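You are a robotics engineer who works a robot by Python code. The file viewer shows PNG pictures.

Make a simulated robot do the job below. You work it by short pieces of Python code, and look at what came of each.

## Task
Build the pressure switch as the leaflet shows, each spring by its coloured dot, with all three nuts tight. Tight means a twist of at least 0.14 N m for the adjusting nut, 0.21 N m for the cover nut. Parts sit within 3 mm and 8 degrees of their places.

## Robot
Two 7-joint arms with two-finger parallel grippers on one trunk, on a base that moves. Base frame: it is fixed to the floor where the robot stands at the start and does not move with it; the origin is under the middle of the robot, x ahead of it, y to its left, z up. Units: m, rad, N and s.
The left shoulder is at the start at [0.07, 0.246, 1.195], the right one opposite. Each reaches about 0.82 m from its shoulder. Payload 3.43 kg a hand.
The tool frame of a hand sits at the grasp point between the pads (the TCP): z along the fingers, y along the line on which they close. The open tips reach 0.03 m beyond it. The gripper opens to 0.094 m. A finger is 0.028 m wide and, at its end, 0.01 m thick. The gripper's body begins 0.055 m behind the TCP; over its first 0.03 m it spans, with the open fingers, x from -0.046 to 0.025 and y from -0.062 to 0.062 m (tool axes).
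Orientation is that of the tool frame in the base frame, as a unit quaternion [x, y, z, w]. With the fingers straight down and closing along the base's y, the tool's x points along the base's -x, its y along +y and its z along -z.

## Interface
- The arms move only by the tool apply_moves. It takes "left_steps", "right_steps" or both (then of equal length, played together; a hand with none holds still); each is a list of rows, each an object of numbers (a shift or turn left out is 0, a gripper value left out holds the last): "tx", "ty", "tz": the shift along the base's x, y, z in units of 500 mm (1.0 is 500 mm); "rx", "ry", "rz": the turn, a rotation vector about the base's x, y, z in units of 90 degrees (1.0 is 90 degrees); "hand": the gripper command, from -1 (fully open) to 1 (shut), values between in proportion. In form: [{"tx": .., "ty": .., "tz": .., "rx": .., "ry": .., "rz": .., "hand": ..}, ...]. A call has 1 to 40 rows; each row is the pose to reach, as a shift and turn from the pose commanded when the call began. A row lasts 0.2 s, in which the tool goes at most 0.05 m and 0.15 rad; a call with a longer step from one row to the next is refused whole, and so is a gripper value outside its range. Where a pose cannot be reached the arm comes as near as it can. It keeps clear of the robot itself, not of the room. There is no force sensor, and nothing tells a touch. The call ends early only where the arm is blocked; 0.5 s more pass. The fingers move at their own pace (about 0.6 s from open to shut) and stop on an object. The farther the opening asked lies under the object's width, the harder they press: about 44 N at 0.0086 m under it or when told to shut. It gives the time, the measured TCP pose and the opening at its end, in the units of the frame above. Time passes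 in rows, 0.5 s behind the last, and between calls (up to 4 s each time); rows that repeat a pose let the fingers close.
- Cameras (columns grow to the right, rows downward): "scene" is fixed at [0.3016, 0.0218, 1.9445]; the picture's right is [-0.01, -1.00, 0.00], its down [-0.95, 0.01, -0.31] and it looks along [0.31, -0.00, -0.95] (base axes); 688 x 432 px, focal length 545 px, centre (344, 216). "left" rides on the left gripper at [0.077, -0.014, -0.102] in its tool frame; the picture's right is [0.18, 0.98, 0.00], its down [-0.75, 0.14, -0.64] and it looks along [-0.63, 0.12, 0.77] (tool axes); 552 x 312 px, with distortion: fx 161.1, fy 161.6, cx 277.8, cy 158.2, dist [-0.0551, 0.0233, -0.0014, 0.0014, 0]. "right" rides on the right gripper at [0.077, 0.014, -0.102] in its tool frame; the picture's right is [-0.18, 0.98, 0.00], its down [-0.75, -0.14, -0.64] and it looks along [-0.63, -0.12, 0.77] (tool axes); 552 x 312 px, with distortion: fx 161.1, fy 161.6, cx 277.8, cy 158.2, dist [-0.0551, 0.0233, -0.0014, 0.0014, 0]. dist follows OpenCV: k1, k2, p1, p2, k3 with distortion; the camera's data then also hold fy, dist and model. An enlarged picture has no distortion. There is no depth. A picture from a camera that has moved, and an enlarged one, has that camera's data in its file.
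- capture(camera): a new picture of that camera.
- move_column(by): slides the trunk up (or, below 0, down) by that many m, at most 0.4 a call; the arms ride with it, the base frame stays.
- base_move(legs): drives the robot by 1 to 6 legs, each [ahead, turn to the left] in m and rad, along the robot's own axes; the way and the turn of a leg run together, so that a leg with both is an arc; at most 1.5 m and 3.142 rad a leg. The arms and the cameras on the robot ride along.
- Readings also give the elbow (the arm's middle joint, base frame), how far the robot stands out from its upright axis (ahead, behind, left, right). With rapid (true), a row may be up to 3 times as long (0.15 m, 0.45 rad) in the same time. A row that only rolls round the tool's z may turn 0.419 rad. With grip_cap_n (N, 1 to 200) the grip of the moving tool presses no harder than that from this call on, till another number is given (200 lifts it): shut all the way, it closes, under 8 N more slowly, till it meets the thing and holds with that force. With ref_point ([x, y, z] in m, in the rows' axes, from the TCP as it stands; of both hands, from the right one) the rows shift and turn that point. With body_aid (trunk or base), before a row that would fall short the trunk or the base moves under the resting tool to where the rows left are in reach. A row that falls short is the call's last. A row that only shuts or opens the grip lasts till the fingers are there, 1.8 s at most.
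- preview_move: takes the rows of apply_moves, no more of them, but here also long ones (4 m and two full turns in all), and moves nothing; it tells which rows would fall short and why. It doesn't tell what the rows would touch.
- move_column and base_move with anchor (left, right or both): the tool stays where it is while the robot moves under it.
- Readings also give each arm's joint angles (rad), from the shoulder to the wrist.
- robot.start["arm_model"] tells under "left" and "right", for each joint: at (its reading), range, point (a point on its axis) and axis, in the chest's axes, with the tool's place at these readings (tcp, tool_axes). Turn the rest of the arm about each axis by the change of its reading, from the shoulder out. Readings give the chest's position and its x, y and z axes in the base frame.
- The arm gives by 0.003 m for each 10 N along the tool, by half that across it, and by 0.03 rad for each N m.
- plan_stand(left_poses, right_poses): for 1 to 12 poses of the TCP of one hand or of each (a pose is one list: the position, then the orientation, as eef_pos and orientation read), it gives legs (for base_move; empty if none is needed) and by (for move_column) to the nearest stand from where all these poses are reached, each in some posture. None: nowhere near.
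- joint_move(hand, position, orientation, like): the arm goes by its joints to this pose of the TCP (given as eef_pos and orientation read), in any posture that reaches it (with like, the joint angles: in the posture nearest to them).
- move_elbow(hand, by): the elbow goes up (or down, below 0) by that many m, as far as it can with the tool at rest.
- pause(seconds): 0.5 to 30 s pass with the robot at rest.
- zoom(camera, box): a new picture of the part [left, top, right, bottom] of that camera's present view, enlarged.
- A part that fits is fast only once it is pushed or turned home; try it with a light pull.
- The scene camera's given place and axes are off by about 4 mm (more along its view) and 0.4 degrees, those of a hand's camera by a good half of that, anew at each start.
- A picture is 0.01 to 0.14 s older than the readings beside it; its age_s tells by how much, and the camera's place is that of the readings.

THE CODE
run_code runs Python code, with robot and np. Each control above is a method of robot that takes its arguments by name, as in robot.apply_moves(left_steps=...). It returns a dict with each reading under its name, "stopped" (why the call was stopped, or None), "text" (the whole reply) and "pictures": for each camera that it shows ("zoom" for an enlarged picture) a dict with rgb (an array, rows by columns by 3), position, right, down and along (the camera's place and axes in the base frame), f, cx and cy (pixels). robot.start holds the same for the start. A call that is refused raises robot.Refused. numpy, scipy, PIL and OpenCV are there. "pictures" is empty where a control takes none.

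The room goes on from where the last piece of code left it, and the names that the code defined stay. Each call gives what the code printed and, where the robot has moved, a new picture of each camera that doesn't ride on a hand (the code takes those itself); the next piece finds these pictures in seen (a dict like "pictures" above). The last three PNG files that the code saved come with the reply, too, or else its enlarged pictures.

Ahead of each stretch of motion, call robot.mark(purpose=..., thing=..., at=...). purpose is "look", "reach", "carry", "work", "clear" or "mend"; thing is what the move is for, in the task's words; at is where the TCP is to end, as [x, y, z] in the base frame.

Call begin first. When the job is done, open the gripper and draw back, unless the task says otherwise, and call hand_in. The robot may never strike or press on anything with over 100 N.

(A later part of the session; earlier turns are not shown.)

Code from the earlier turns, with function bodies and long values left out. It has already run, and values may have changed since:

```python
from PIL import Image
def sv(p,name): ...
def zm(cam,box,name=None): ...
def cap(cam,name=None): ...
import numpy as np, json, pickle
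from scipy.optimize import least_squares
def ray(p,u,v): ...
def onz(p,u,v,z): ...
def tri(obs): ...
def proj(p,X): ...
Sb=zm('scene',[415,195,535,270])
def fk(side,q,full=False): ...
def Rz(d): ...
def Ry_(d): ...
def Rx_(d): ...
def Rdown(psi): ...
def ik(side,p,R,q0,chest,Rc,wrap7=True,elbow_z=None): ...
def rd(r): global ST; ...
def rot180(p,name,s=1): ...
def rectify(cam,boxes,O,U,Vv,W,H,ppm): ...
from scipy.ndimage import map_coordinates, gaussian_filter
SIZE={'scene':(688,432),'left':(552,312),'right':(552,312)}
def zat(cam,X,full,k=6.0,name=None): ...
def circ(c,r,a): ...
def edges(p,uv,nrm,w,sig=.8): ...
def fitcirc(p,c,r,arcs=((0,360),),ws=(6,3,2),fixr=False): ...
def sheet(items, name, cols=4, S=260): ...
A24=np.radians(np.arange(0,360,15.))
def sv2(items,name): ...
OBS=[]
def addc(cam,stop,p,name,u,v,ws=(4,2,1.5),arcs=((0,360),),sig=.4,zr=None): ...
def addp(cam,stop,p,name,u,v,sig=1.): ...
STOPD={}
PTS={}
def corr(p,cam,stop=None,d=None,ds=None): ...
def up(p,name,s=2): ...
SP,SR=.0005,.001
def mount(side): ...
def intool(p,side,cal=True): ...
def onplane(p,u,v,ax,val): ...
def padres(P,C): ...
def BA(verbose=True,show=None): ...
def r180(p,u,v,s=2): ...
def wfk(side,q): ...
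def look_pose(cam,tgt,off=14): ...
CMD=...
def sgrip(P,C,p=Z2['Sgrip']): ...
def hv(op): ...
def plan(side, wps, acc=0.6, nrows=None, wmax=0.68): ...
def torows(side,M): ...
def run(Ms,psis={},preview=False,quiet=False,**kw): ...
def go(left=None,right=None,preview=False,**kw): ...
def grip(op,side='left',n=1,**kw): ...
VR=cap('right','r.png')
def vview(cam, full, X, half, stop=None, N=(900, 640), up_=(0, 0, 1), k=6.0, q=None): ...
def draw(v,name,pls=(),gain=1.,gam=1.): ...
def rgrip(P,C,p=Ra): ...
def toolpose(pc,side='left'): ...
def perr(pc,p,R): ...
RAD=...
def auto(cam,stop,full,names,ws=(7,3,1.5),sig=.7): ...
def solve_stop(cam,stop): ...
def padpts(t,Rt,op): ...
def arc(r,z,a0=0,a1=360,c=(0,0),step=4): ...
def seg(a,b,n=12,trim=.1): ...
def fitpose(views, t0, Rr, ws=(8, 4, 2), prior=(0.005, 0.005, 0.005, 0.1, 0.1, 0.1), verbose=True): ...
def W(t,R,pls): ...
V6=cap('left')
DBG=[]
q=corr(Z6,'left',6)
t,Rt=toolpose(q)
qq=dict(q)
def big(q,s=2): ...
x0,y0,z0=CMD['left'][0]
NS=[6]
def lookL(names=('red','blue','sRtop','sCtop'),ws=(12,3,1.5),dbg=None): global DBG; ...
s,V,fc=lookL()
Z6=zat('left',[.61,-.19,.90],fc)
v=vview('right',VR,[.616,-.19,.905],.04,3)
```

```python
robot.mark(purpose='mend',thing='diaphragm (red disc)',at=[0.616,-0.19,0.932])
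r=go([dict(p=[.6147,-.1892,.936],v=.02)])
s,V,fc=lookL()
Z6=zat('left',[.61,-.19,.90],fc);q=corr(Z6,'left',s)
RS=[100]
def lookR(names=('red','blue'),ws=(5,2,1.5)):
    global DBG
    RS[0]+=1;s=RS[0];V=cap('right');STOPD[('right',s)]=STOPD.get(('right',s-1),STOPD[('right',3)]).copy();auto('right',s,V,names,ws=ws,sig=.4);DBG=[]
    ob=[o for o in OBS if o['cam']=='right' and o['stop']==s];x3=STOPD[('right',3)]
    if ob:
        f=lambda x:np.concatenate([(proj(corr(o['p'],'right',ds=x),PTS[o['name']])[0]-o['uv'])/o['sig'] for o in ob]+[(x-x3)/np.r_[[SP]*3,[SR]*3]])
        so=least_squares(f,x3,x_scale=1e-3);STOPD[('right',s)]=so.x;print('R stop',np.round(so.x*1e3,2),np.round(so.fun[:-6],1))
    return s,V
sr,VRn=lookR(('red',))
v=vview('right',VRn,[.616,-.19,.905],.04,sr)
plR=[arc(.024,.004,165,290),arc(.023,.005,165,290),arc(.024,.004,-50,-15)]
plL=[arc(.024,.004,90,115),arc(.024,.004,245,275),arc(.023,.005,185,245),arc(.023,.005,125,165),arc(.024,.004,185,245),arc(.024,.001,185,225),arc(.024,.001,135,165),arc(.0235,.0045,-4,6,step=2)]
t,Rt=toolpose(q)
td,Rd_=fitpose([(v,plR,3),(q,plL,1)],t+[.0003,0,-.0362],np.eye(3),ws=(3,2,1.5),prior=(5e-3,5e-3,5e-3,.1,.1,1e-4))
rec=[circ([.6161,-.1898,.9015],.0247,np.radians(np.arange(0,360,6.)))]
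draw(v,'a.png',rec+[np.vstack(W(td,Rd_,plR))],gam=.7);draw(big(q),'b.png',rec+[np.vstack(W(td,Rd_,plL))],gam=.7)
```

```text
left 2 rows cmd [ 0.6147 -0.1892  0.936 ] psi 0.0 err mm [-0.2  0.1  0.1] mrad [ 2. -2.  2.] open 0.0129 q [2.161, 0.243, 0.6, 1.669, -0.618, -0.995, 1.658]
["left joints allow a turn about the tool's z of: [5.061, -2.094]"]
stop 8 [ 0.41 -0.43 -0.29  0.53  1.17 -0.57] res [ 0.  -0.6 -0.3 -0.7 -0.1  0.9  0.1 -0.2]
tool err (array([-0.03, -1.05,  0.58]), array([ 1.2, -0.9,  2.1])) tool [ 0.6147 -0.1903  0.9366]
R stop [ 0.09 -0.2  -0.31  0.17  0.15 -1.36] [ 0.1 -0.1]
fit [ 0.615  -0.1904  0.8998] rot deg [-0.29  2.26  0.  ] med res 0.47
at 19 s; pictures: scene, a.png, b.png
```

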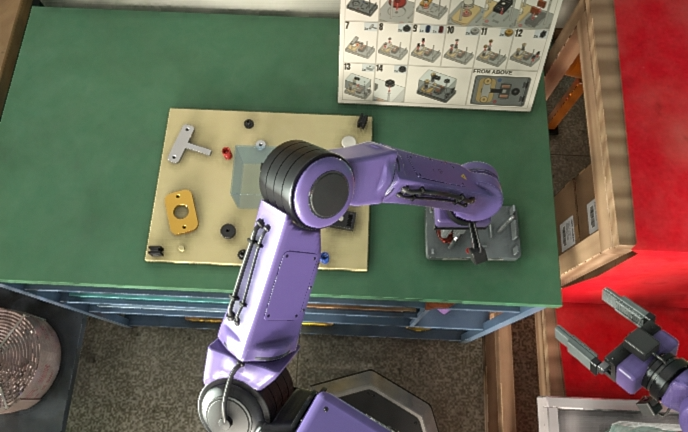

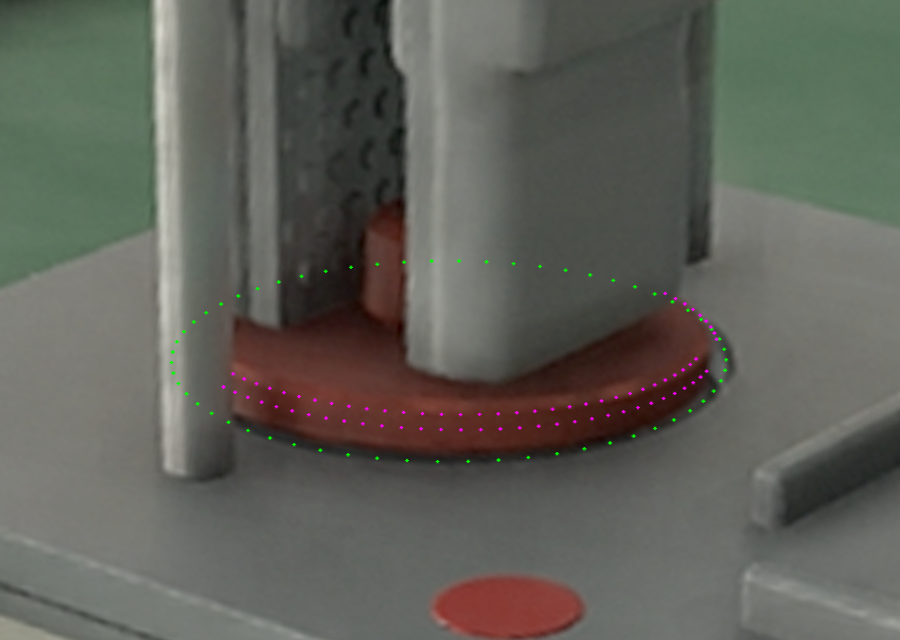

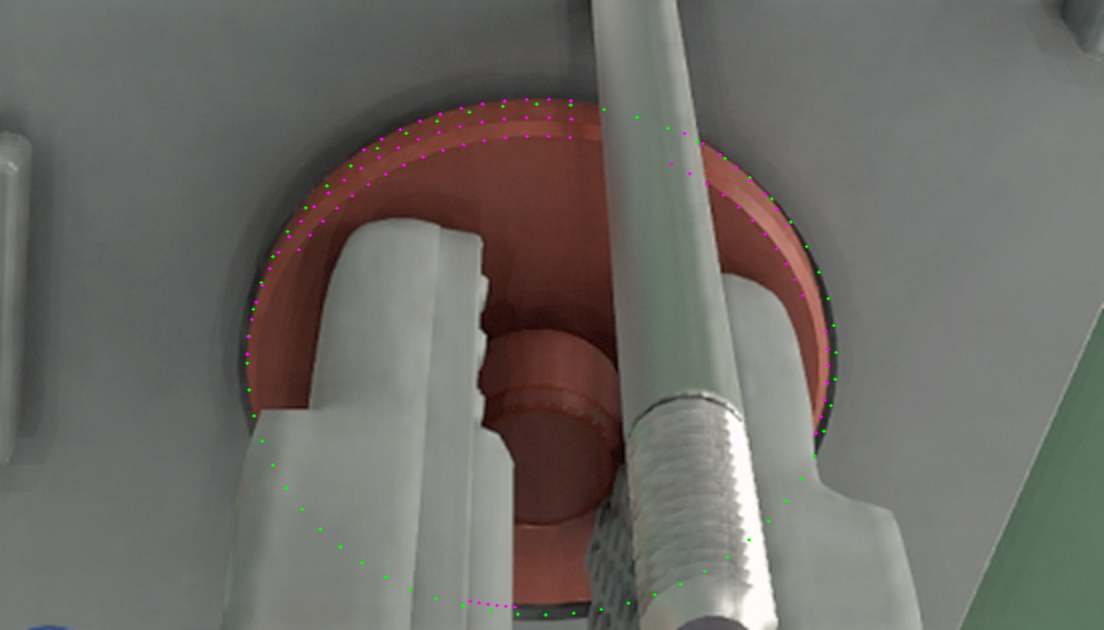

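```python
robot.mark(purpose='carry',thing='diaphragm (red disc)',at=[0.616,-0.19,0.932])
M=np.array([[.6160,-.1885,z,0,0,0,0] for z in(.936,.935,.9333,.9318)]);r=run({'left':M})
s,V,fc=lookL()
Z6=zat('left',[.61,-.19,.90],fc);q=corr(Z6,'left',s)
sr,VRn=lookR(('red',));v=vview('right',VRn,[.616,-.19,.905],.04,sr)
draw(v,'a.png',rec,gam=.7);draw(big(q),'b.png',rec,gam=.7)
```

```text
left 4 rows cmd [ 0.616  -0.1885  0.9318] psi 0.0 err mm [ 0.3 -0.7  2.7] mrad [ 0. -2.  2.] open 0.0129 q [2.154, 0.244, 0.597, 1.663, -0.623, -0.988, 1.651]
["left joints allow a turn about the tool's z of: [5.061, -2.094]"]
stop 9 [-0.82  0.25 -0.24 -3.36  1.84  5.38] res [ 5.8  1.1  0.4 -5.5 -3.8 -4.6  0.2  5.8]
tool err (array([-0.02, -0.67,  3.18]), array([-2.4, -0.7,  9.5])) tool [ 0.616  -0.1892  0.935 ]
R stop [-0.13  0.41  0.12  0.85  0.03 -0.82] [0.5 0.1]
at 20 s; pictures: scene, a.png, b.png
```

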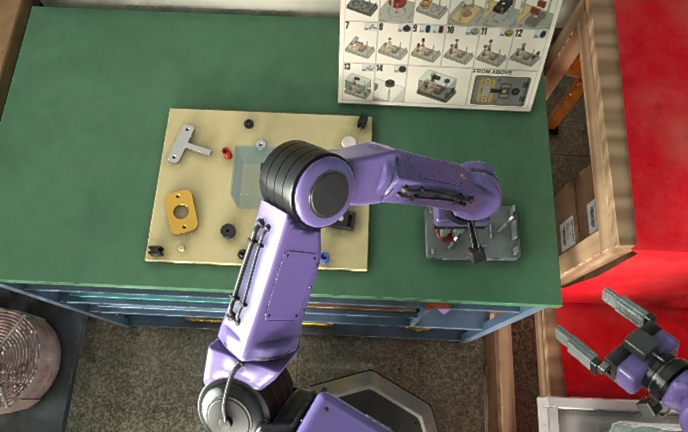

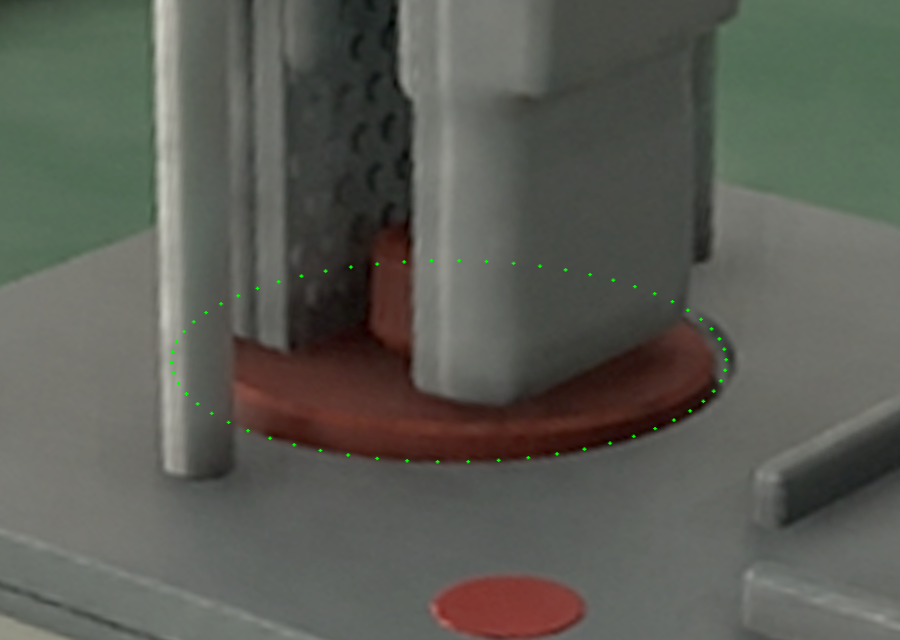

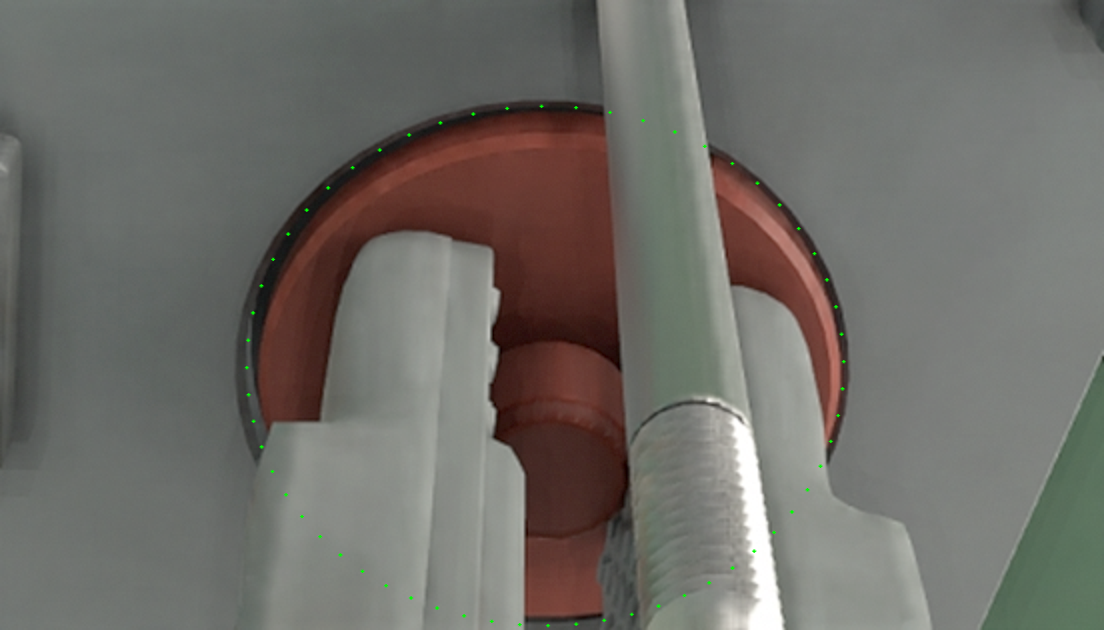

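```python
OBS[:]=[o for o in OBS if not(o['cam']=='left' and o['stop']==9)]
robot.mark(purpose='clear',thing='diaphragm (red disc)',at=[0.616,-0.19,1.03])
r=grip(.024)
s,V,fc=lookL(dbg='c.png')
Z6=zat('left',[.61,-.19,.90],fc);q=corr(Z6,'left',s)
sr,VRn=lookR(('red',));v=vview('right',VRn,[.616,-.19,.905],.04,sr)
draw(v,'a.png',rec,gam=.7);draw(big(q),'b.png',rec,gam=.7)
```

```text
left 1 rows cmd [ 0.616  -0.1885  0.9318] psi 0.0 err mm [ 1.2 -0.1 -0.8] mrad [ 2. -2.  2.] open 0.0236 q [2.15, 0.243, 0.593, 1.663, -0.627, -0.983, 1.651]
["left joints allow a turn about the tool's z of: [5.061, -2.094]"]
stop 10 [-0.26 -0.27 -0.83 -4.48  2.61  5.96] res [ 4.7 -1.2 -1.1 -3.5 -3.4 -4.   1.   5.7]
tool err (array([ 0.68, -0.25,  0.02]), array([-4.2,  0.9,  9. ])) tool [ 0.6167 -0.1888  0.9318]
R stop [-0.11  0.39  0.11  0.84  0.02 -0.84] [0.5 0.1]
at 21 s; pictures: scene, c.png, a.png, b.png
```

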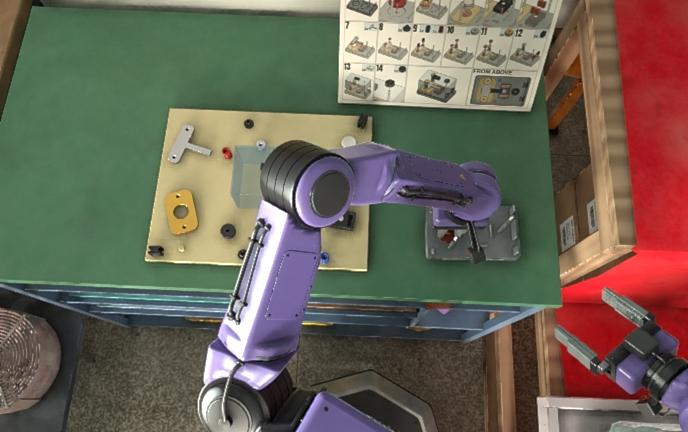

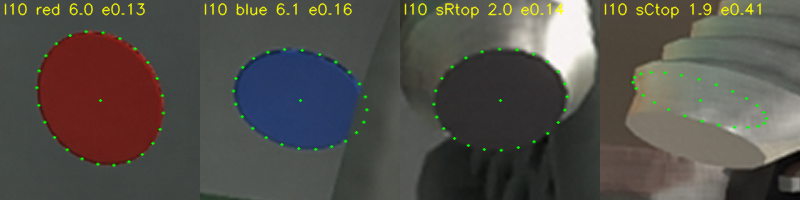

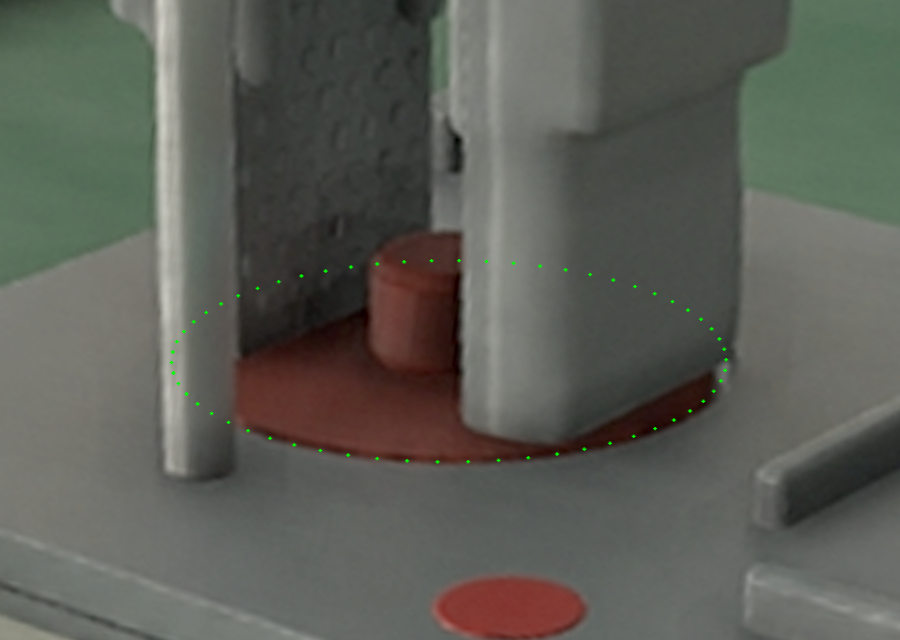

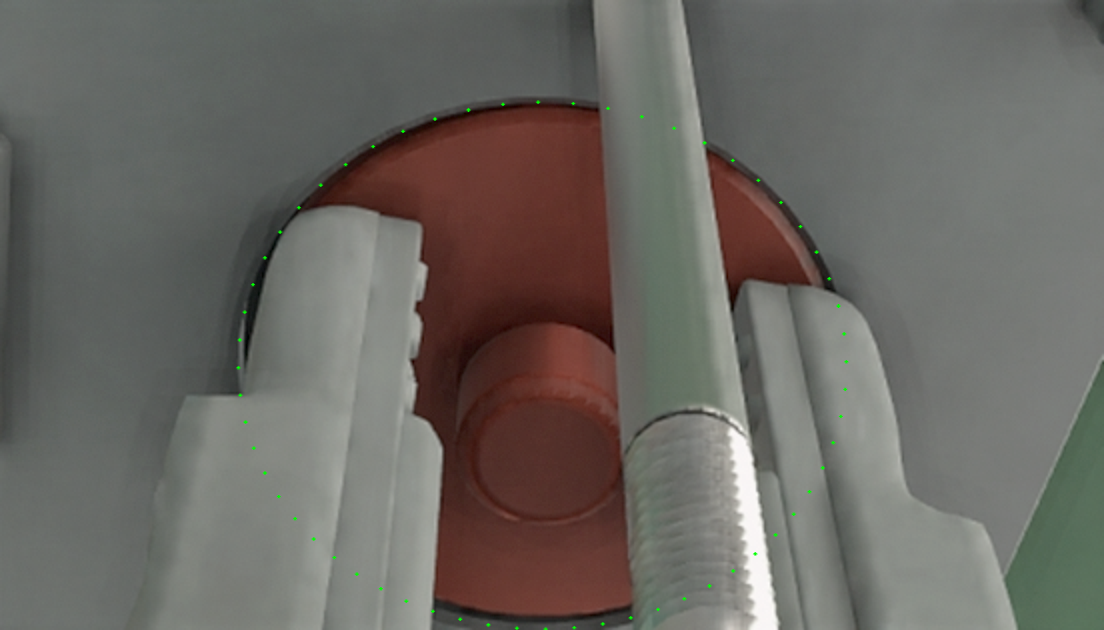

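```python
OBS[:]=[o for o in OBS if not(o['cam']=='left' and o['stop']==10)]
def hough(p,P3,rng=14):
    im=gaussian_filter(p['rgb'].astype(float),(.9,.9,0));gy,gx=np.gradient(im,axis=(0,1))
    uv=np.vstack([proj(p,P) for P in P3]);tn=np.vstack([np.gradient(proj(p,P),axis=0) for P in P3]);tn/=np.linalg.norm(tn,axis=1)[:,None];n=np.c_[tn[:,1],-tn[:,0]]
    h,w=im.shape[:2];best=(-1,0,0);s=np.arange(-rng,rng+.1,1.)
    for dx in s:
        U=np.clip(np.round(uv[None,:,0]+dx+0*s[:,None]).astype(int),0,w-1);V=np.clip(np.round(uv[None,:,1]+s[:,None]).astype(int),0,h-1)
        g=np.linalg.norm(gx[V,U]*n[None,:,0,None]+gy[V,U]*n[None,:,1,None],axis=-1)
        sc=np.mean(np.log1p(g/1.5),1)*np.exp(-.15*(dx*dx+s*s)/rng**2);i=np.argmax(sc)
        if sc[i]>best[0]: best=(sc[i],dx,s[i])
    return np.array(best[1:])
def findc(q,X,r,rng=14,ws=(2.5,1.5),arcs=((0,360),)):
    d=hough(q,[arc(r,X[2],a0,a1,c=X[:2],step=6) for a0,a1 in arcs],rng);c=onz(q,*(proj(q,X)[0]+d),X[2])
    return fitcirc(q,c,r,ws=ws,arcs=arcs)
RAD.update({'sRtop':.0019,'sBtop':.0019,'sCtop':.0019})
def auto(cam,stop,full,names,ws=None,sig=.7):
    fc=corr(full,cam,stop)
    for n in names:
        u,v=proj(fc,PTS[n])[0];W_,H=SIZE[cam]
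        if not(3<u<W_-3 and 3<v<H-3) or (PTS[n]-fc['position'])@fc['along']<.01: print(n,'out of view');continue
        p=zat(cam,PTS[n],fc);q=corr(p,cam,stop);dist=np.linalg.norm(PTS[n]-q['position']);dz=(PTS[n]-q['position'])@q['along']
        c,r_,e=findc(q,PTS[n],RAD[n],rng=int(np.clip(.002*q['f']*dist/dz**2,6,40)));uv=proj(q,c)[0]
        pl=proj(q,circ(c,r_,A24));DBG.append((p,uv,max(20,1.5*np.ptp(pl,axis=0).max()/2),[pl,uv],f'{cam[0]}{stop} {n} {r_*1e3:.1f} e{e:.2f}'))
        OBS[:]=[o for o in OBS if not(o['cam']==cam and o['stop']==stop and o['name']==n)]
        if abs(r_-RAD[n])<max(.0002,.07*RAD[n]) and e<.45: OBS.append(dict(cam=cam,stop=stop,p=p,name=n,uv=uv,sig=max(sig,.00008*q['f']/dz),r=r_))
        else: print('rejected',n,round(r_*1e3,2),round(e,2))
def solve_stop(cam,stop):
    ob=[o for o in OBS if o['cam']==cam and o['stop']==stop and o['name'] in PTS]
    def f(x): return np.concatenate([(proj(corr(o['p'],cam,ds=x),PTS[o['name']])[0]-o['uv'])/o['sig'] for o in ob]+[x/np.r_[[SP]*3,[SR]*3]])
    s=least_squares(f,np.zeros(6),x_scale=1e-3);s=least_squares(f,s.x,x_scale=1e-3,loss='cauchy',f_scale=2.5);STOPD[(cam,stop)]=s.x
    print('stop',stop,np.round(s.x*1e3,2),[o['name'] for o in ob],'res',np.round(s.fun[:-6],1))
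robot.mark(purpose='reach',thing='flange (yellow plate)',at=[0.658,0.348,0.922])
x0,y0,_=CMD['left'][0]
wp=[dict(p=[x0,y0,1.03],b=.035,op=.03),dict(p=[.6584,.3476,1.03],b=.05,psi=16.3,op=.078),dict(p=[.6584,.3476,.945],v=.15)]
r=go(wp)
s,V,fc=lookL(('fl_h1','fl_h2','cnut','lev_h2','lev_h1'),dbg='c.png');sv(V,'l.png')
Zf=zat('left',[.6584,.3476,.898],fc,k=3);up(Zf,'a.png')
```

```text
left 18 rows cmd [0.6584 0.3476 0.945 ] psi 16.3 err mm [ 1.2 -0.1 -0.5] mrad [1.7 2.3 0.4] open 0.0775 q [2.452, 2.278, 0.979, 1.887, -1.159, -2.361, 1.405]
["left joints allow a turn about the tool's z of: [4.538, -1.745]"]
rejected lev_h2 4.21 0.49
rejected lev_h1 4.13 0.47
stop 11 [ 0.75 -0.12  1.02 -0.18 -0.15  0.73] ['fl_h1', 'fl_h2', 'cnut'] res [ 1.3 -2.3 -0.9  0.9 -0.4  0.8]
tool err (array([ 1.56, -0.32,  0.59]), array([1.2, 3.9, 2.3])) tool [0.66   0.3473 0.9456]
at 25 s; pictures: scene, c.png, l.png, a.png
```

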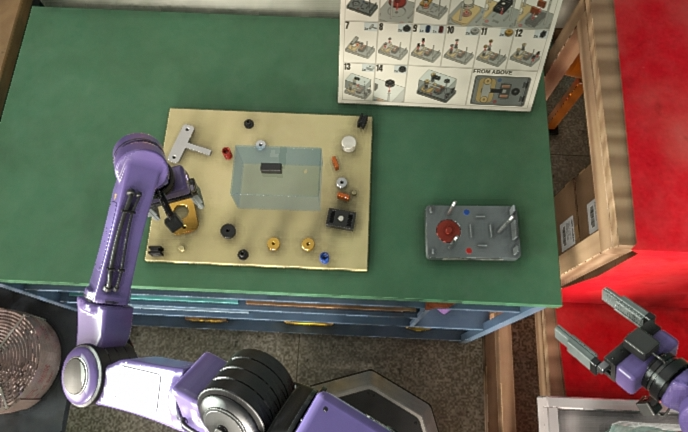

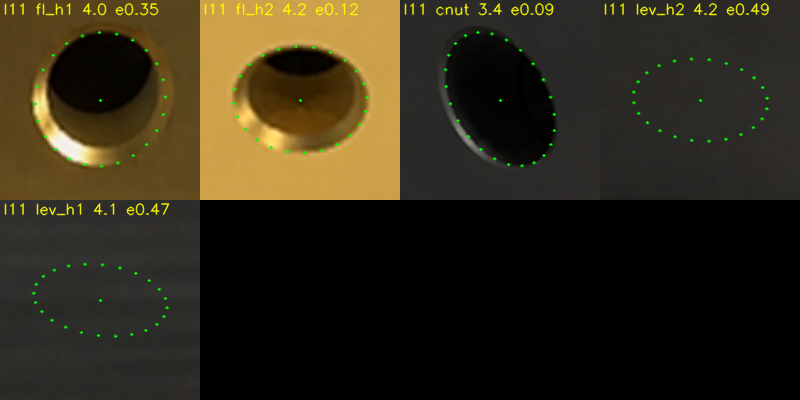

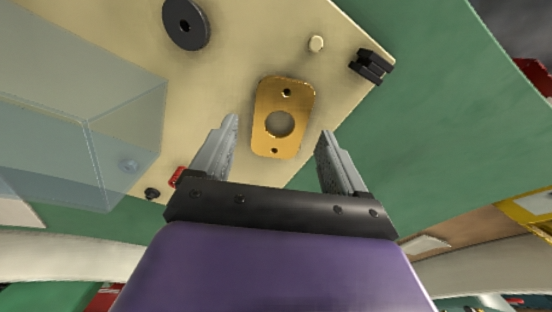

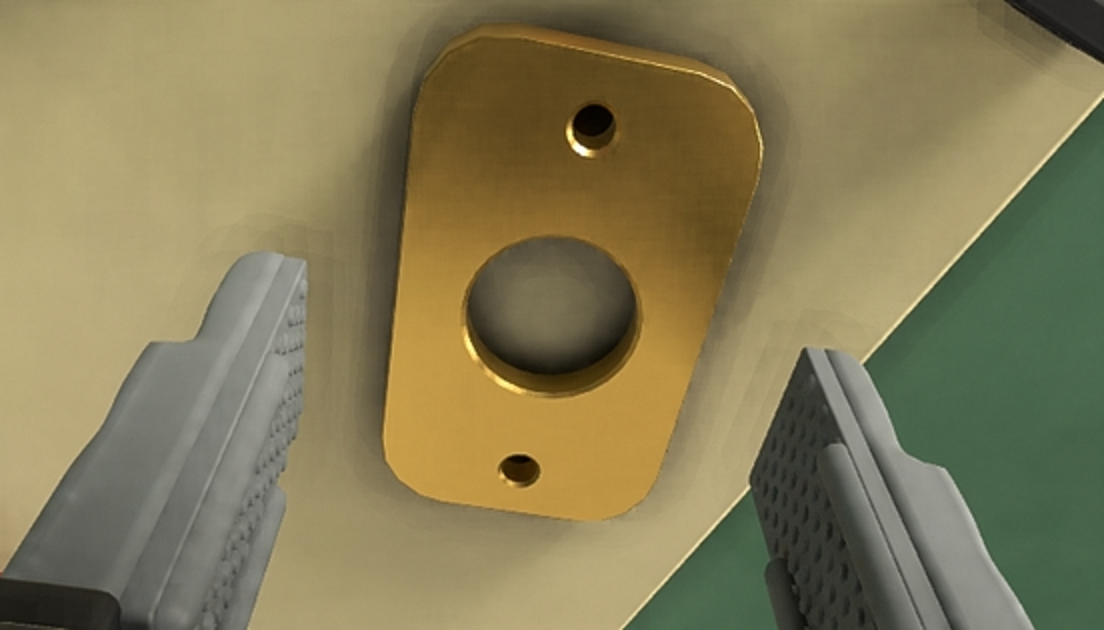

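```python
print(ST['left_elbow'],ST['chest position'])
q=corr(Zf,'left',s)
for nm,(u,v_) in dict(a=(408,150),b=(386,420),c=(757,180),d=(662,460),e=(540,40),f=(680,70),g=(440,501),h=(580,519)).items():
    X=onz(q,u/2,v_/2,.8985);print(nm,X,Rz(-16.3)@(X-[.6584,.3476,.8985]))
print(findc(q,PTS['fl_c'],.016))
Z11={'grom':zat('left',[.576,.39,.905],fc),'cnut':zat('left',PTS['cnut'],fc),'h1':zat('left',PTS['fl_h1'],fc),'h2':zat('left',PTS['fl_h2'],fc)};s11=s
sv2(list(Z11.values()),'a.png')
```

```text
[0.3383, 0.4004, 1.0532] [0.1158, -0.0303, 1.1958]
a [0.6418 0.3134 0.8985] [-0.0255 -0.0281  0.    ]
b [0.6916 0.329  0.8985] [ 0.0266 -0.0272  0.    ]
c [0.6205 0.3655 0.8985] [-0.0313  0.0278  0.    ]
d [0.6755 0.3817 0.8985] [0.026  0.0279 0.    ]
e [0.618  0.3247 0.8985] [-0.0452 -0.0106  0.    ]
f [0.6121 0.3454 0.8985] [-0.0451  0.0109  0.    ]
g [0.7054 0.3463 0.8985] [ 0.0448 -0.0145  0.    ]
h [0.6965 0.3745 0.8985] [0.0442 0.0151 0.    ]
(array([0.6581, 0.3474, 0.8989]), np.float64(0.016179325193865574), 0.10783210047737285)
at 25 s; pictures: a.png
```

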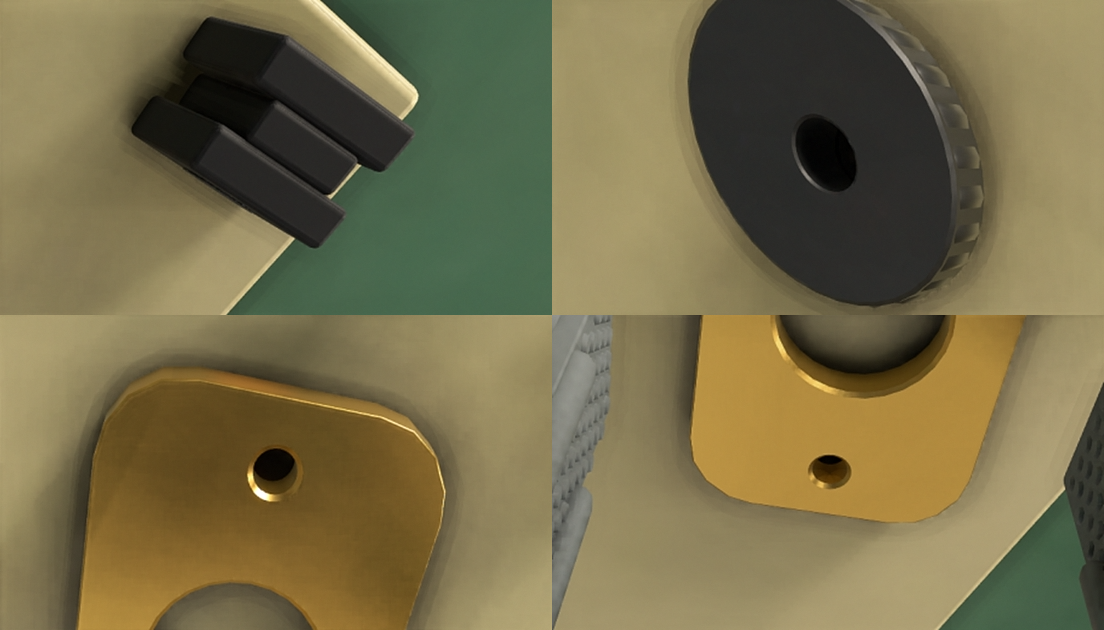

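```python
r=go([dict(p=[.6572,.3478,.9215],op=.068,v=.08)])
r=grip(0.,grip_cap_n=35)
s,V,fc=lookL(('cnut',));tg,Rg=toolpose(fc)
Zf=zat('left',[.655,.3466,.898],fc,k=2.5);up(Zf,'a.png')
def inhand(Xt,k=6.,full=None):
    full=full or cap('left');ft=intool(full,'left');return intool(zat('left',Xt,ft,k=k),'left')
zt=(Rg.T@(np.array([.6582,.3475,.8987])-tg))[2];print('top in tool z',zt)
for X,r_ in(([.034,0,zt],.0042),([0,0,zt],.0162),([-.034,0,zt],.0042)):
    p=inhand(X,full=V);print(findc(p,np.array(X),r_))
```

```text
left 2 rows cmd [0.6572 0.3478 0.9215] psi 16.3 err mm [0.2 0.8 0.3] mrad [1.7 2.3 0.4] open 0.0683 q [2.477, 2.321, 0.929, 1.874, -1.253, -2.302, 1.339]
["left joints allow a turn about the tool's z of: [4.538, -1.745]"]
left 1 rows cmd [0.6572 0.3478 0.9215] psi 16.3 err mm [0.2 0.7 0.1] mrad [1.7 2.3 0.4] open 0.0559 q [2.478, 2.321, 0.927, 1.874, -1.255, -2.3, 1.339]
["left joints allow a turn about the tool's z of: [4.538, -1.745]"]
stop 12 [ 0.09  0.16 -0.06  0.04 -0.02  0.01] ['cnut'] res [0. 0.]
tool err (array([0.58, 0.56, 0.96]), array([1.9, 3.5, 0.8])) tool [0.6578 0.3484 0.9225]
top in tool z 0.023760093605013678
(array([ 0.0331, -0.    ,  0.0238]), np.float64(0.00408132731290031), 0.6325320521663523)
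(array([-0.0009, -0.    ,  0.0238]), np.float64(0.016405036070939332), 0.1856817343451882)
(array([-0.0353,  0.    ,  0.0238]), np.float64(0.004308662982739513), 0.06442172762811896)
at 27 s; pictures: scene, a.png
```

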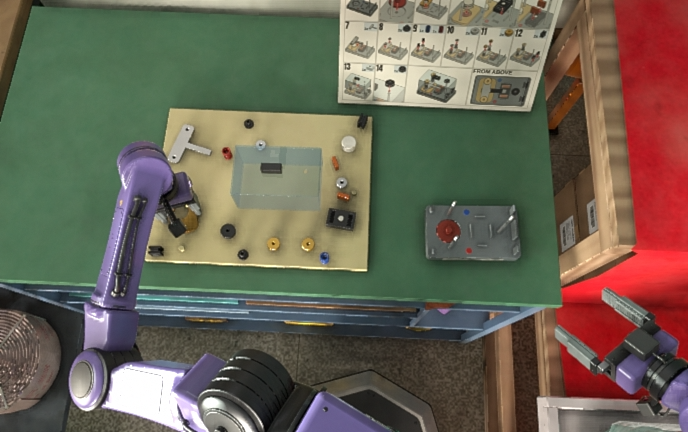

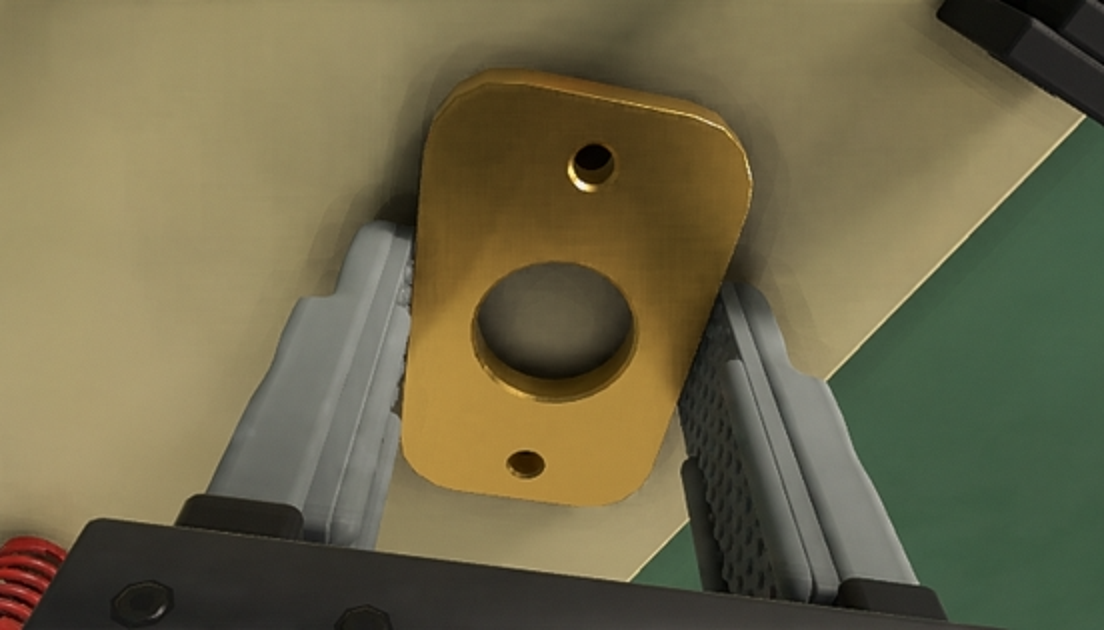

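```python
robot.mark(purpose='carry',thing='flange (yellow plate)',at=[0.6153,-0.19,0.933])
x0,y0,_=CMD['left'][0]
r=go([dict(p=[x0,y0,1.04],b=.05),dict(p=[.614,-.1899,1.04],b=.02,psi=-.75),dict(p=[.614,-.1899,1.012],v=.08)])
print(ST['left_elbow'])
s,V,fc=lookL(('red','blue','sRtop','sCtop','button'),dbg='c.png');tg,Rg=toolpose(fc)
sr,VRn=lookR();v=vview('right',VRn,[.616,-.19,.98],.055,sr);draw(v,'a.png',gam=.7)
Zf=zat('left',[.61,-.19,.985],fc,k=2.5);up(Zf,'b.png')
```

```text
left 17 rows cmd [ 0.614  -0.1899  1.012 ] psi -0.75 err mm [ 1.3 -1.5  0.2] mrad [ 2.   2.  -2.9] open 0.0559 q [1.916, 0.567, 1.168, 1.684, -0.827, -1.593, 2.014]
["left joints allow a turn about the tool's z of: [5.585, -1.92]"]
[0.5799, 0.1319, 1.274]
rejected sRtop 1.76 0.62
stop 13 [-0.36  0.2  -0.11  0.17 -0.12  0.25] ['red', 'blue', 'sCtop', 'button'] res [-0.2  0.1 11.2 15.  -0.1 -0.3  0.1 -0.2]
tool err (array([ 1.57, -1.27,  0.81]), array([ 0.3, -0.3, -2. ])) tool [ 0.6156 -0.1912  1.0128]
R stop [ 0.33 -0.35 -0.22  0.12 -0.46 -1.19] [-0.8 -0.6  0.9  0.6]
at 31 s; pictures: scene, c.png, a.png, b.png
```

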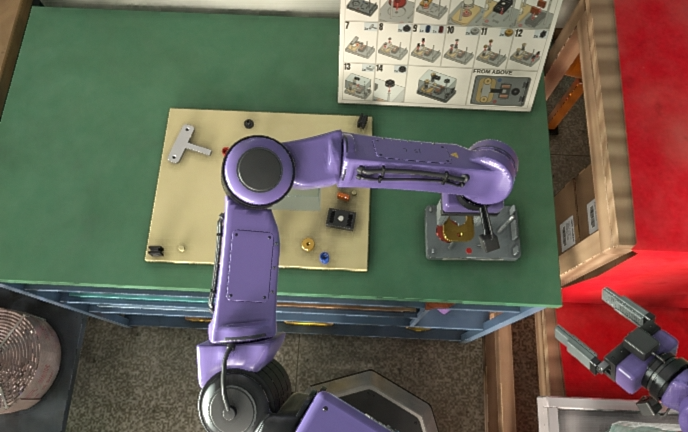

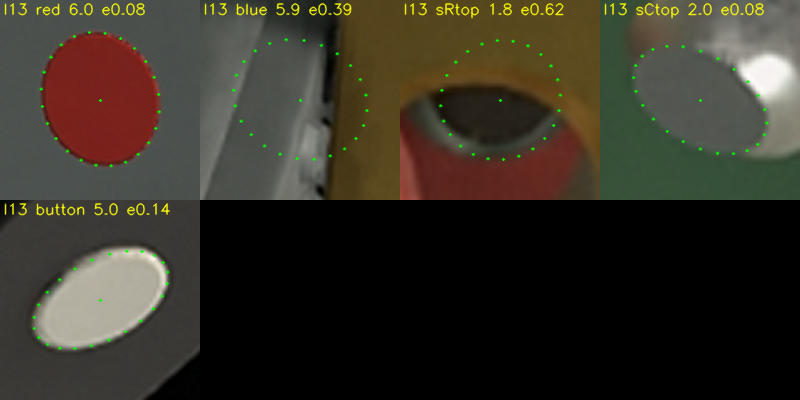

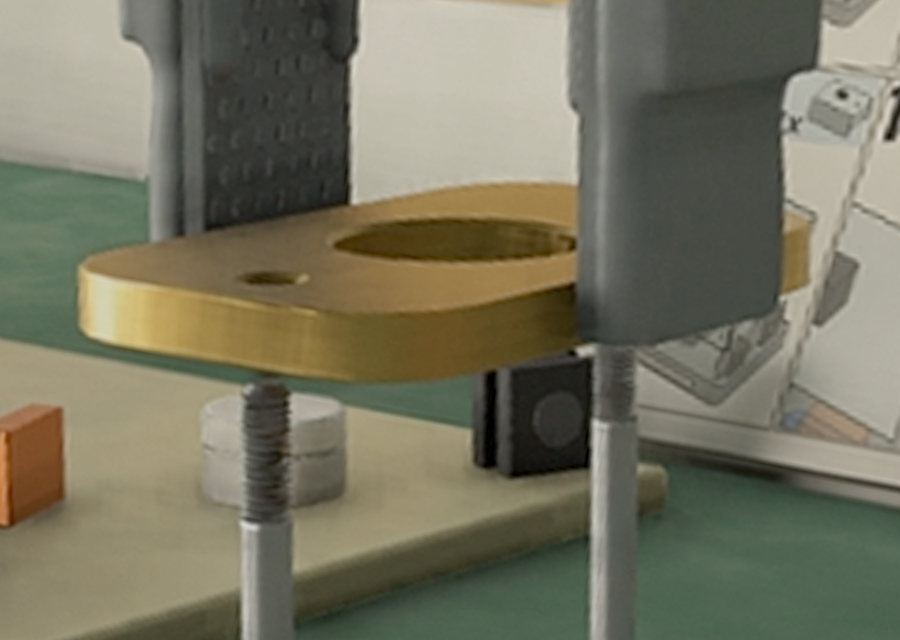

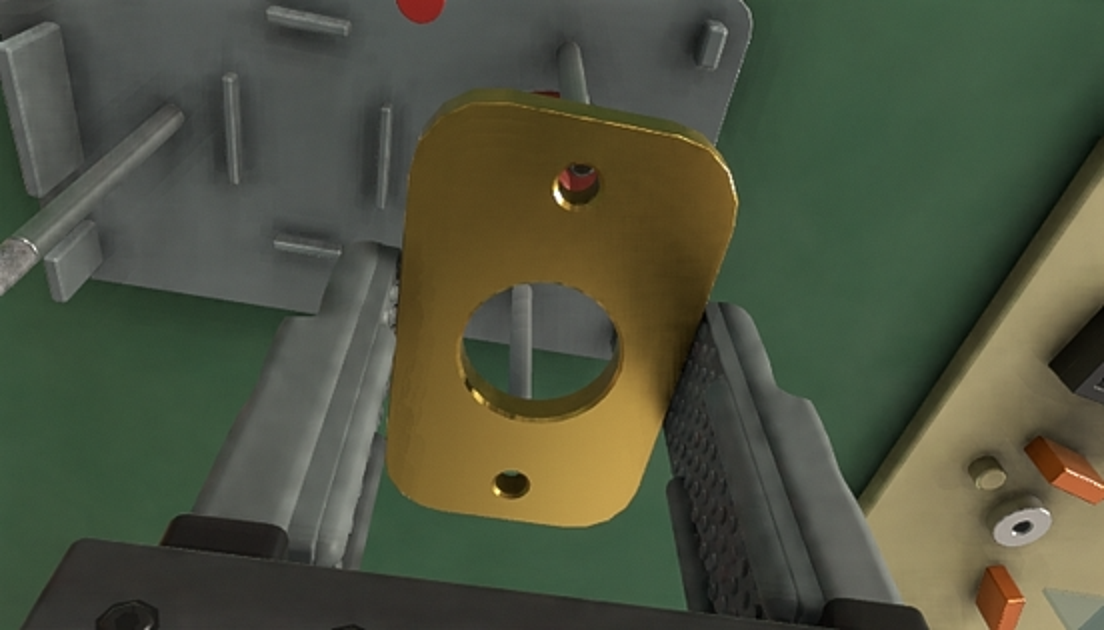

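```python
OBS[:]=[o for o in OBS if not(o['cam']=='left' and o['stop']==s and o['name']=='blue')]
Zh=zat('left',[.598,-.19,.99],fc);Zh2=zat('left',[.64,-.19,.99],fc)
q=corr(Zh,'left',s);c,r_,e=fitcirc(q,PTS['sRtop'],.0019,arcs=((-80,80),),ws=(3,2,1.5),fixr=True);print('sRtop seen',c,e,PTS['sRtop'])
solve_stop('left',s);q=corr(Zh,'left',s);q2=corr(Zh2,'left',s);tg,Rg=toolpose(q)
pl1=[arc(.0042,0,-130,130,c=(-.034,0),step=8),arc(.0162,0,-110,110),seg((-.0447,-.012,0),(-.0447,.012,0))]
pl2=[arc(.0042,0,0,360,c=(.034,0),step=8),arc(.0162,0,-110,110),seg((.0447,-.012,0),(.0447,.012,0))]
plR=[arc(.0042,0,0,360,c=(-.034,0),step=12),arc(.0162,0,60,300),seg((-.045,-.015,-.0077),(-.045,.015,-.0077)),seg((-.033,-.028,-.0077),(-.015,-.028,-.0077))]
tf,Rf=fitpose([(q,pl1,1),(q2,pl2,1),(v,plR,2.5)],tg+Rg@[-.0009,0,.0233],Rz(-.8),ws=(4,2,1.5))
for n,sx in(('sRtop',-1),('sBtop',1)): print(n,np.round((PTS[n]-(tf+Rf@[sx*.034,0,-.008]))*1e3,2))
draw(v,'a.png',[np.vstack(W(tf,Rf,plR))]+[circ(PTS[n]-[0,0,.03],.003,A24) for n in('sRtop','sBtop')],gam=.7);draw(big(q),'b.png',[np.vstack(W(tf,Rf,pl1)),circ(PTS['sRtop'],.0019,A24)])
```

```text
sRtop seen [ 0.5822 -0.1896  0.9778] 0.15346037353519465 [ 0.5821 -0.1896  0.9778]
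stop 13 [-0.35  0.17 -0.13  0.2   0.01  0.23] ['red', 'sCtop', 'button'] res [-0.1  0.2  0.  -0.2  0.2 -0.1]
fit [ 0.6159 -0.1914  0.9902] rot deg [ 0.06 -0.09 -0.78] med res 0.28
sRtop [ 0.24  1.24 -4.29]
sBtop [ 0.5   1.59 -4.39]
at 31 s; pictures: a.png, b.png
```

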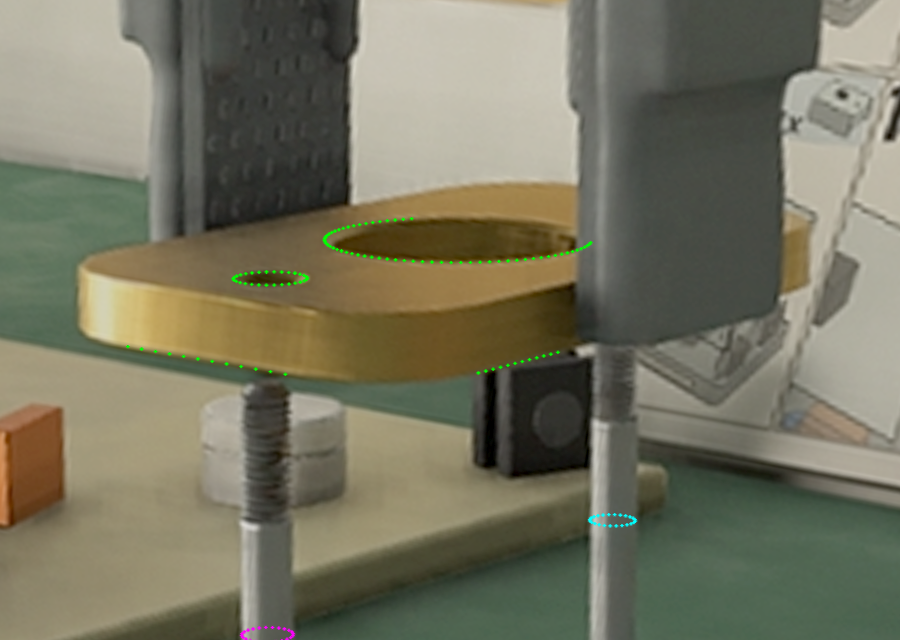

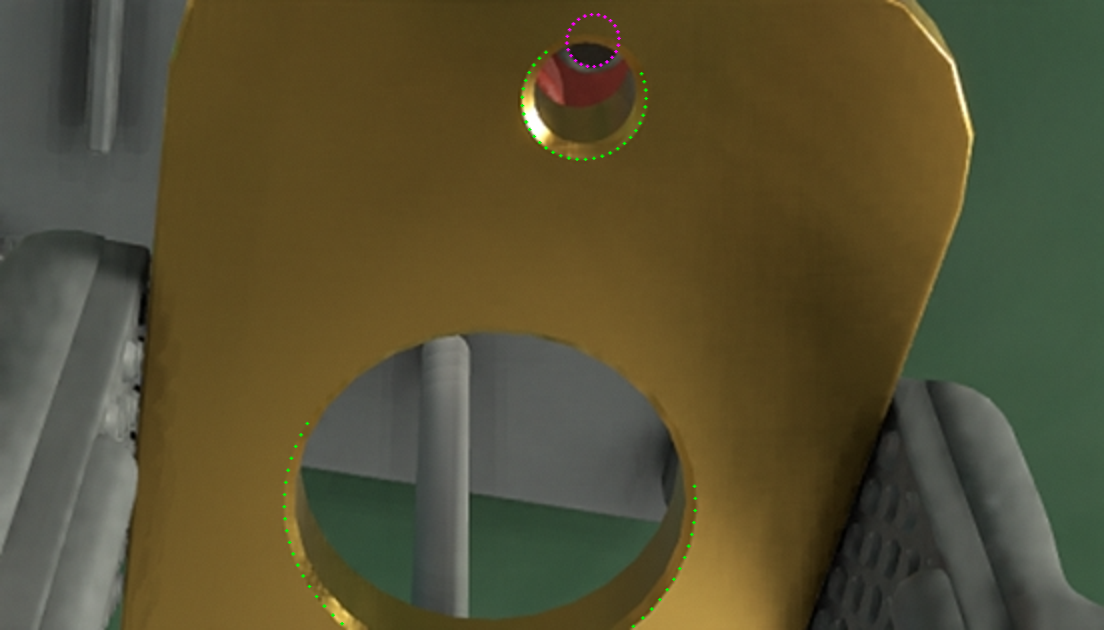

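```python
HOLD=(Rg.T@(tf-tg),Rg.T@Rf);print(HOLD[0])
def held(fc):
    t,R=toolpose(fc);return t+R@HOLD[0],R@HOLD[1]
r=go([dict(p=[.6148,-.1891,1.0085],psi=-.6,v=.02)])
s,V,fc=lookL(('red','sCtop','button'));tf,Rf=held(fc)
for n,sx in(('sRtop',-1),('sBtop',1)): print(n,np.round((PTS[n]-(tf+Rf@[sx*.034,0,-.008]))*1e3,2))
```

```text
[-0.0003 -0.0002  0.0226]
left 1 rows cmd [ 0.6148 -0.1891  1.0085] psi -0.6 err mm [1.3 0.  0.6] mrad [ 2.  -0.   4.5] open 0.0559 q [1.915, 0.571, 1.161, 1.688, -0.834, -1.587, 2.016]
["left joints allow a turn about the tool's z of: [5.585, -1.92]"]
stop 14 [-0.48  0.07 -0.13  0.43 -0.08  0.39] ['red', 'sCtop', 'button'] res [-0.5  0.3  0.2 -0.4  0.4 -0.1]
tool err (array([ 1.83, -0.77,  1.02]), array([0.7, 1.9, 3.6])) tool [ 0.6166 -0.1899  1.0095]
sRtop [-0.74  0.18 -1.1 ]
sBtop [-0.49 -0.03 -1.05]
at 32 s; pictures: scene, 202_zoom.png, 203_zoom.png, 204_zoom.png
```

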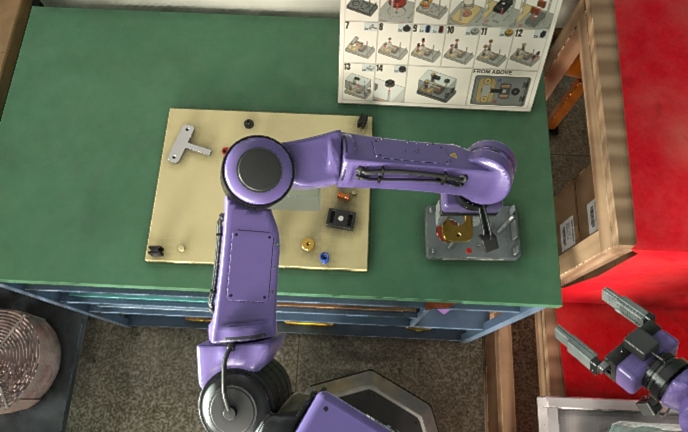

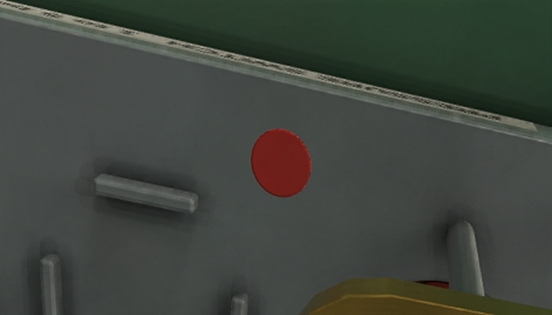

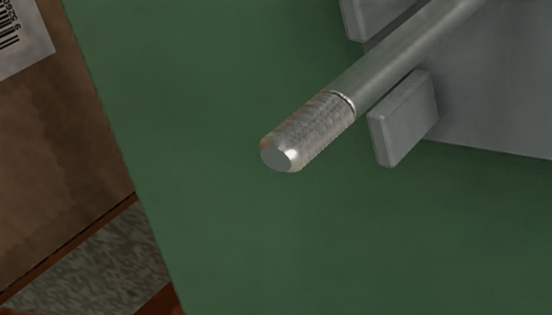

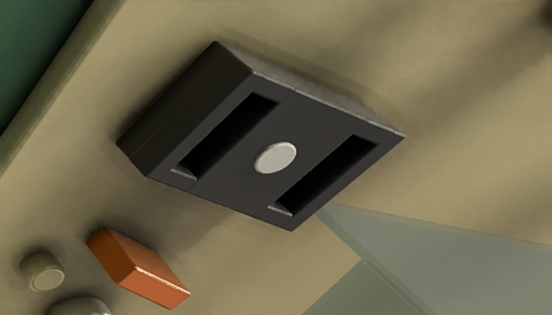

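```python
M=np.array([[x,-.1891,z,0,0,0,0] for x,z in((.6143,1.007),(.6143,1.002),(.6143,.996))]);r=run({'left':M})
s,V,fc=lookL(('red','sCtop','button'));tf,Rf=held(fc)
for n,sx in(('sRtop',-1),('sBtop',1)): print(n,np.round((PTS[n]-(tf+Rf@[sx*.034,0,-.008]))*1e3,2))
Zf=zat('left',[.616,-.19,.975],fc,k=3.5);up(Zf,'b.png')
```

```text
left 3 rows cmd [ 0.6143 -0.1891  0.996 ] psi -0.6 err mm [1.1 0.9 0.5] mrad [ 2.  -0.   2.5] open 0.0559 q [1.89, 0.574, 1.164, 1.693, -0.86, -1.574, 2.019]
["left joints allow a turn about the tool's z of: [5.585, -1.92]"]
stop 15 [ 0.18  0.86 -0.48  0.29 -0.08  0.01] ['red', 'sCtop', 'button'] res [-0.1  0.   0.3 -0.1  0.1  0.1]
tool err (array([ 1.29, -0.43,  0.55]), array([ 1.5, -0.3,  4. ])) tool [ 0.6156 -0.1895  0.9965]
sRtop [ 0.23 -0.18 11.95]
sBtop [ 0.48 -0.41 11.85]
at 33 s; pictures: scene, b.png
```

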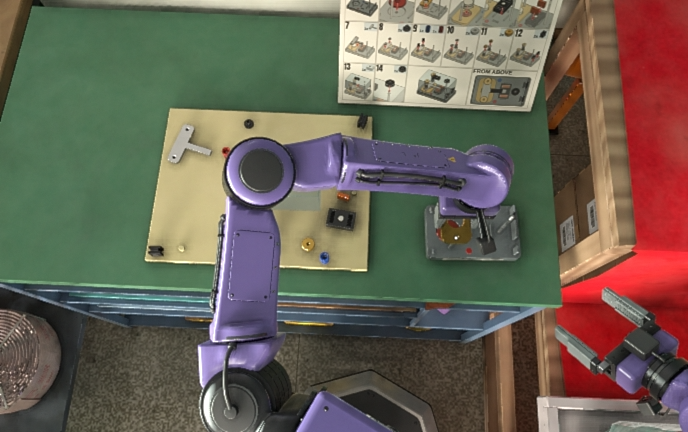

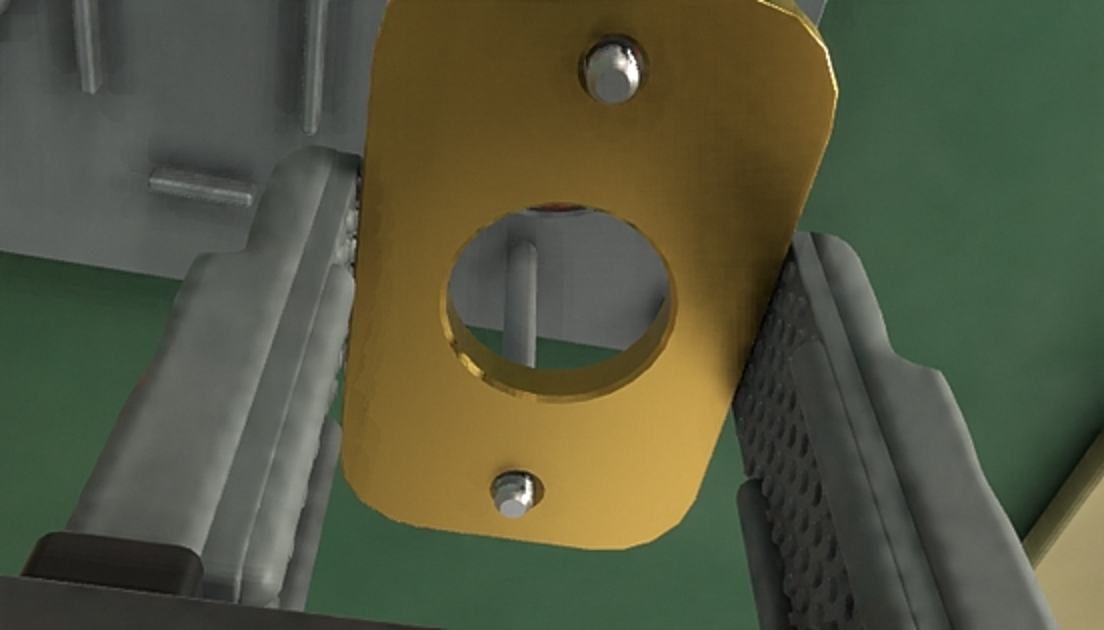

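```python
print(onz(corr(Sb,'scene'),321,205,.906))
r=go([dict(p=[.6146,-.1892,.945],v=.07),dict(p=[.6146,-.1892,.9322],v=.03)])
s,V,fc=lookL(('red','sRtop','sCtop','button'));tf,Rf=held(fc);print(tf)
sr,VRn=lookR(('red',));v=vview('right',VRn,[.61,-.2,.91],.06,sr);draw(v,'a.png',gam=.7)
```

```text
[ 0.6155 -0.2336  0.906 ]
left 7 rows cmd [ 0.6146 -0.1892  0.9322] psi -0.6 err mm [ 1.4  0.4 -0.2] mrad [ 2.  -0.   2.5] open 0.0559 q [1.773, 0.55, 1.121, 1.665, -1.007, -1.443, 1.986]
["left joints allow a turn about the tool's z of: [5.236, -2.094]"]
stop 16 [-0.44  1.23 -0.08  0.5   0.35  2.67] ['red', 'sRtop', 'sCtop', 'button'] res [-0.2 -0.  -0.1  0.3  0.2 -0.1  0.5 -0.3]
tool err (array([ 1.2 , -0.37,  0.23]), array([1.3, 0.4, 3.1])) tool [ 0.6158 -0.1896  0.9324]
[ 0.6161 -0.1897  0.9098]
R stop [-0.07  0.18 -0.1   0.56  0.13 -1.01] [ 0.3 -0. ]
at 34 s; pictures: scene, a.png
```

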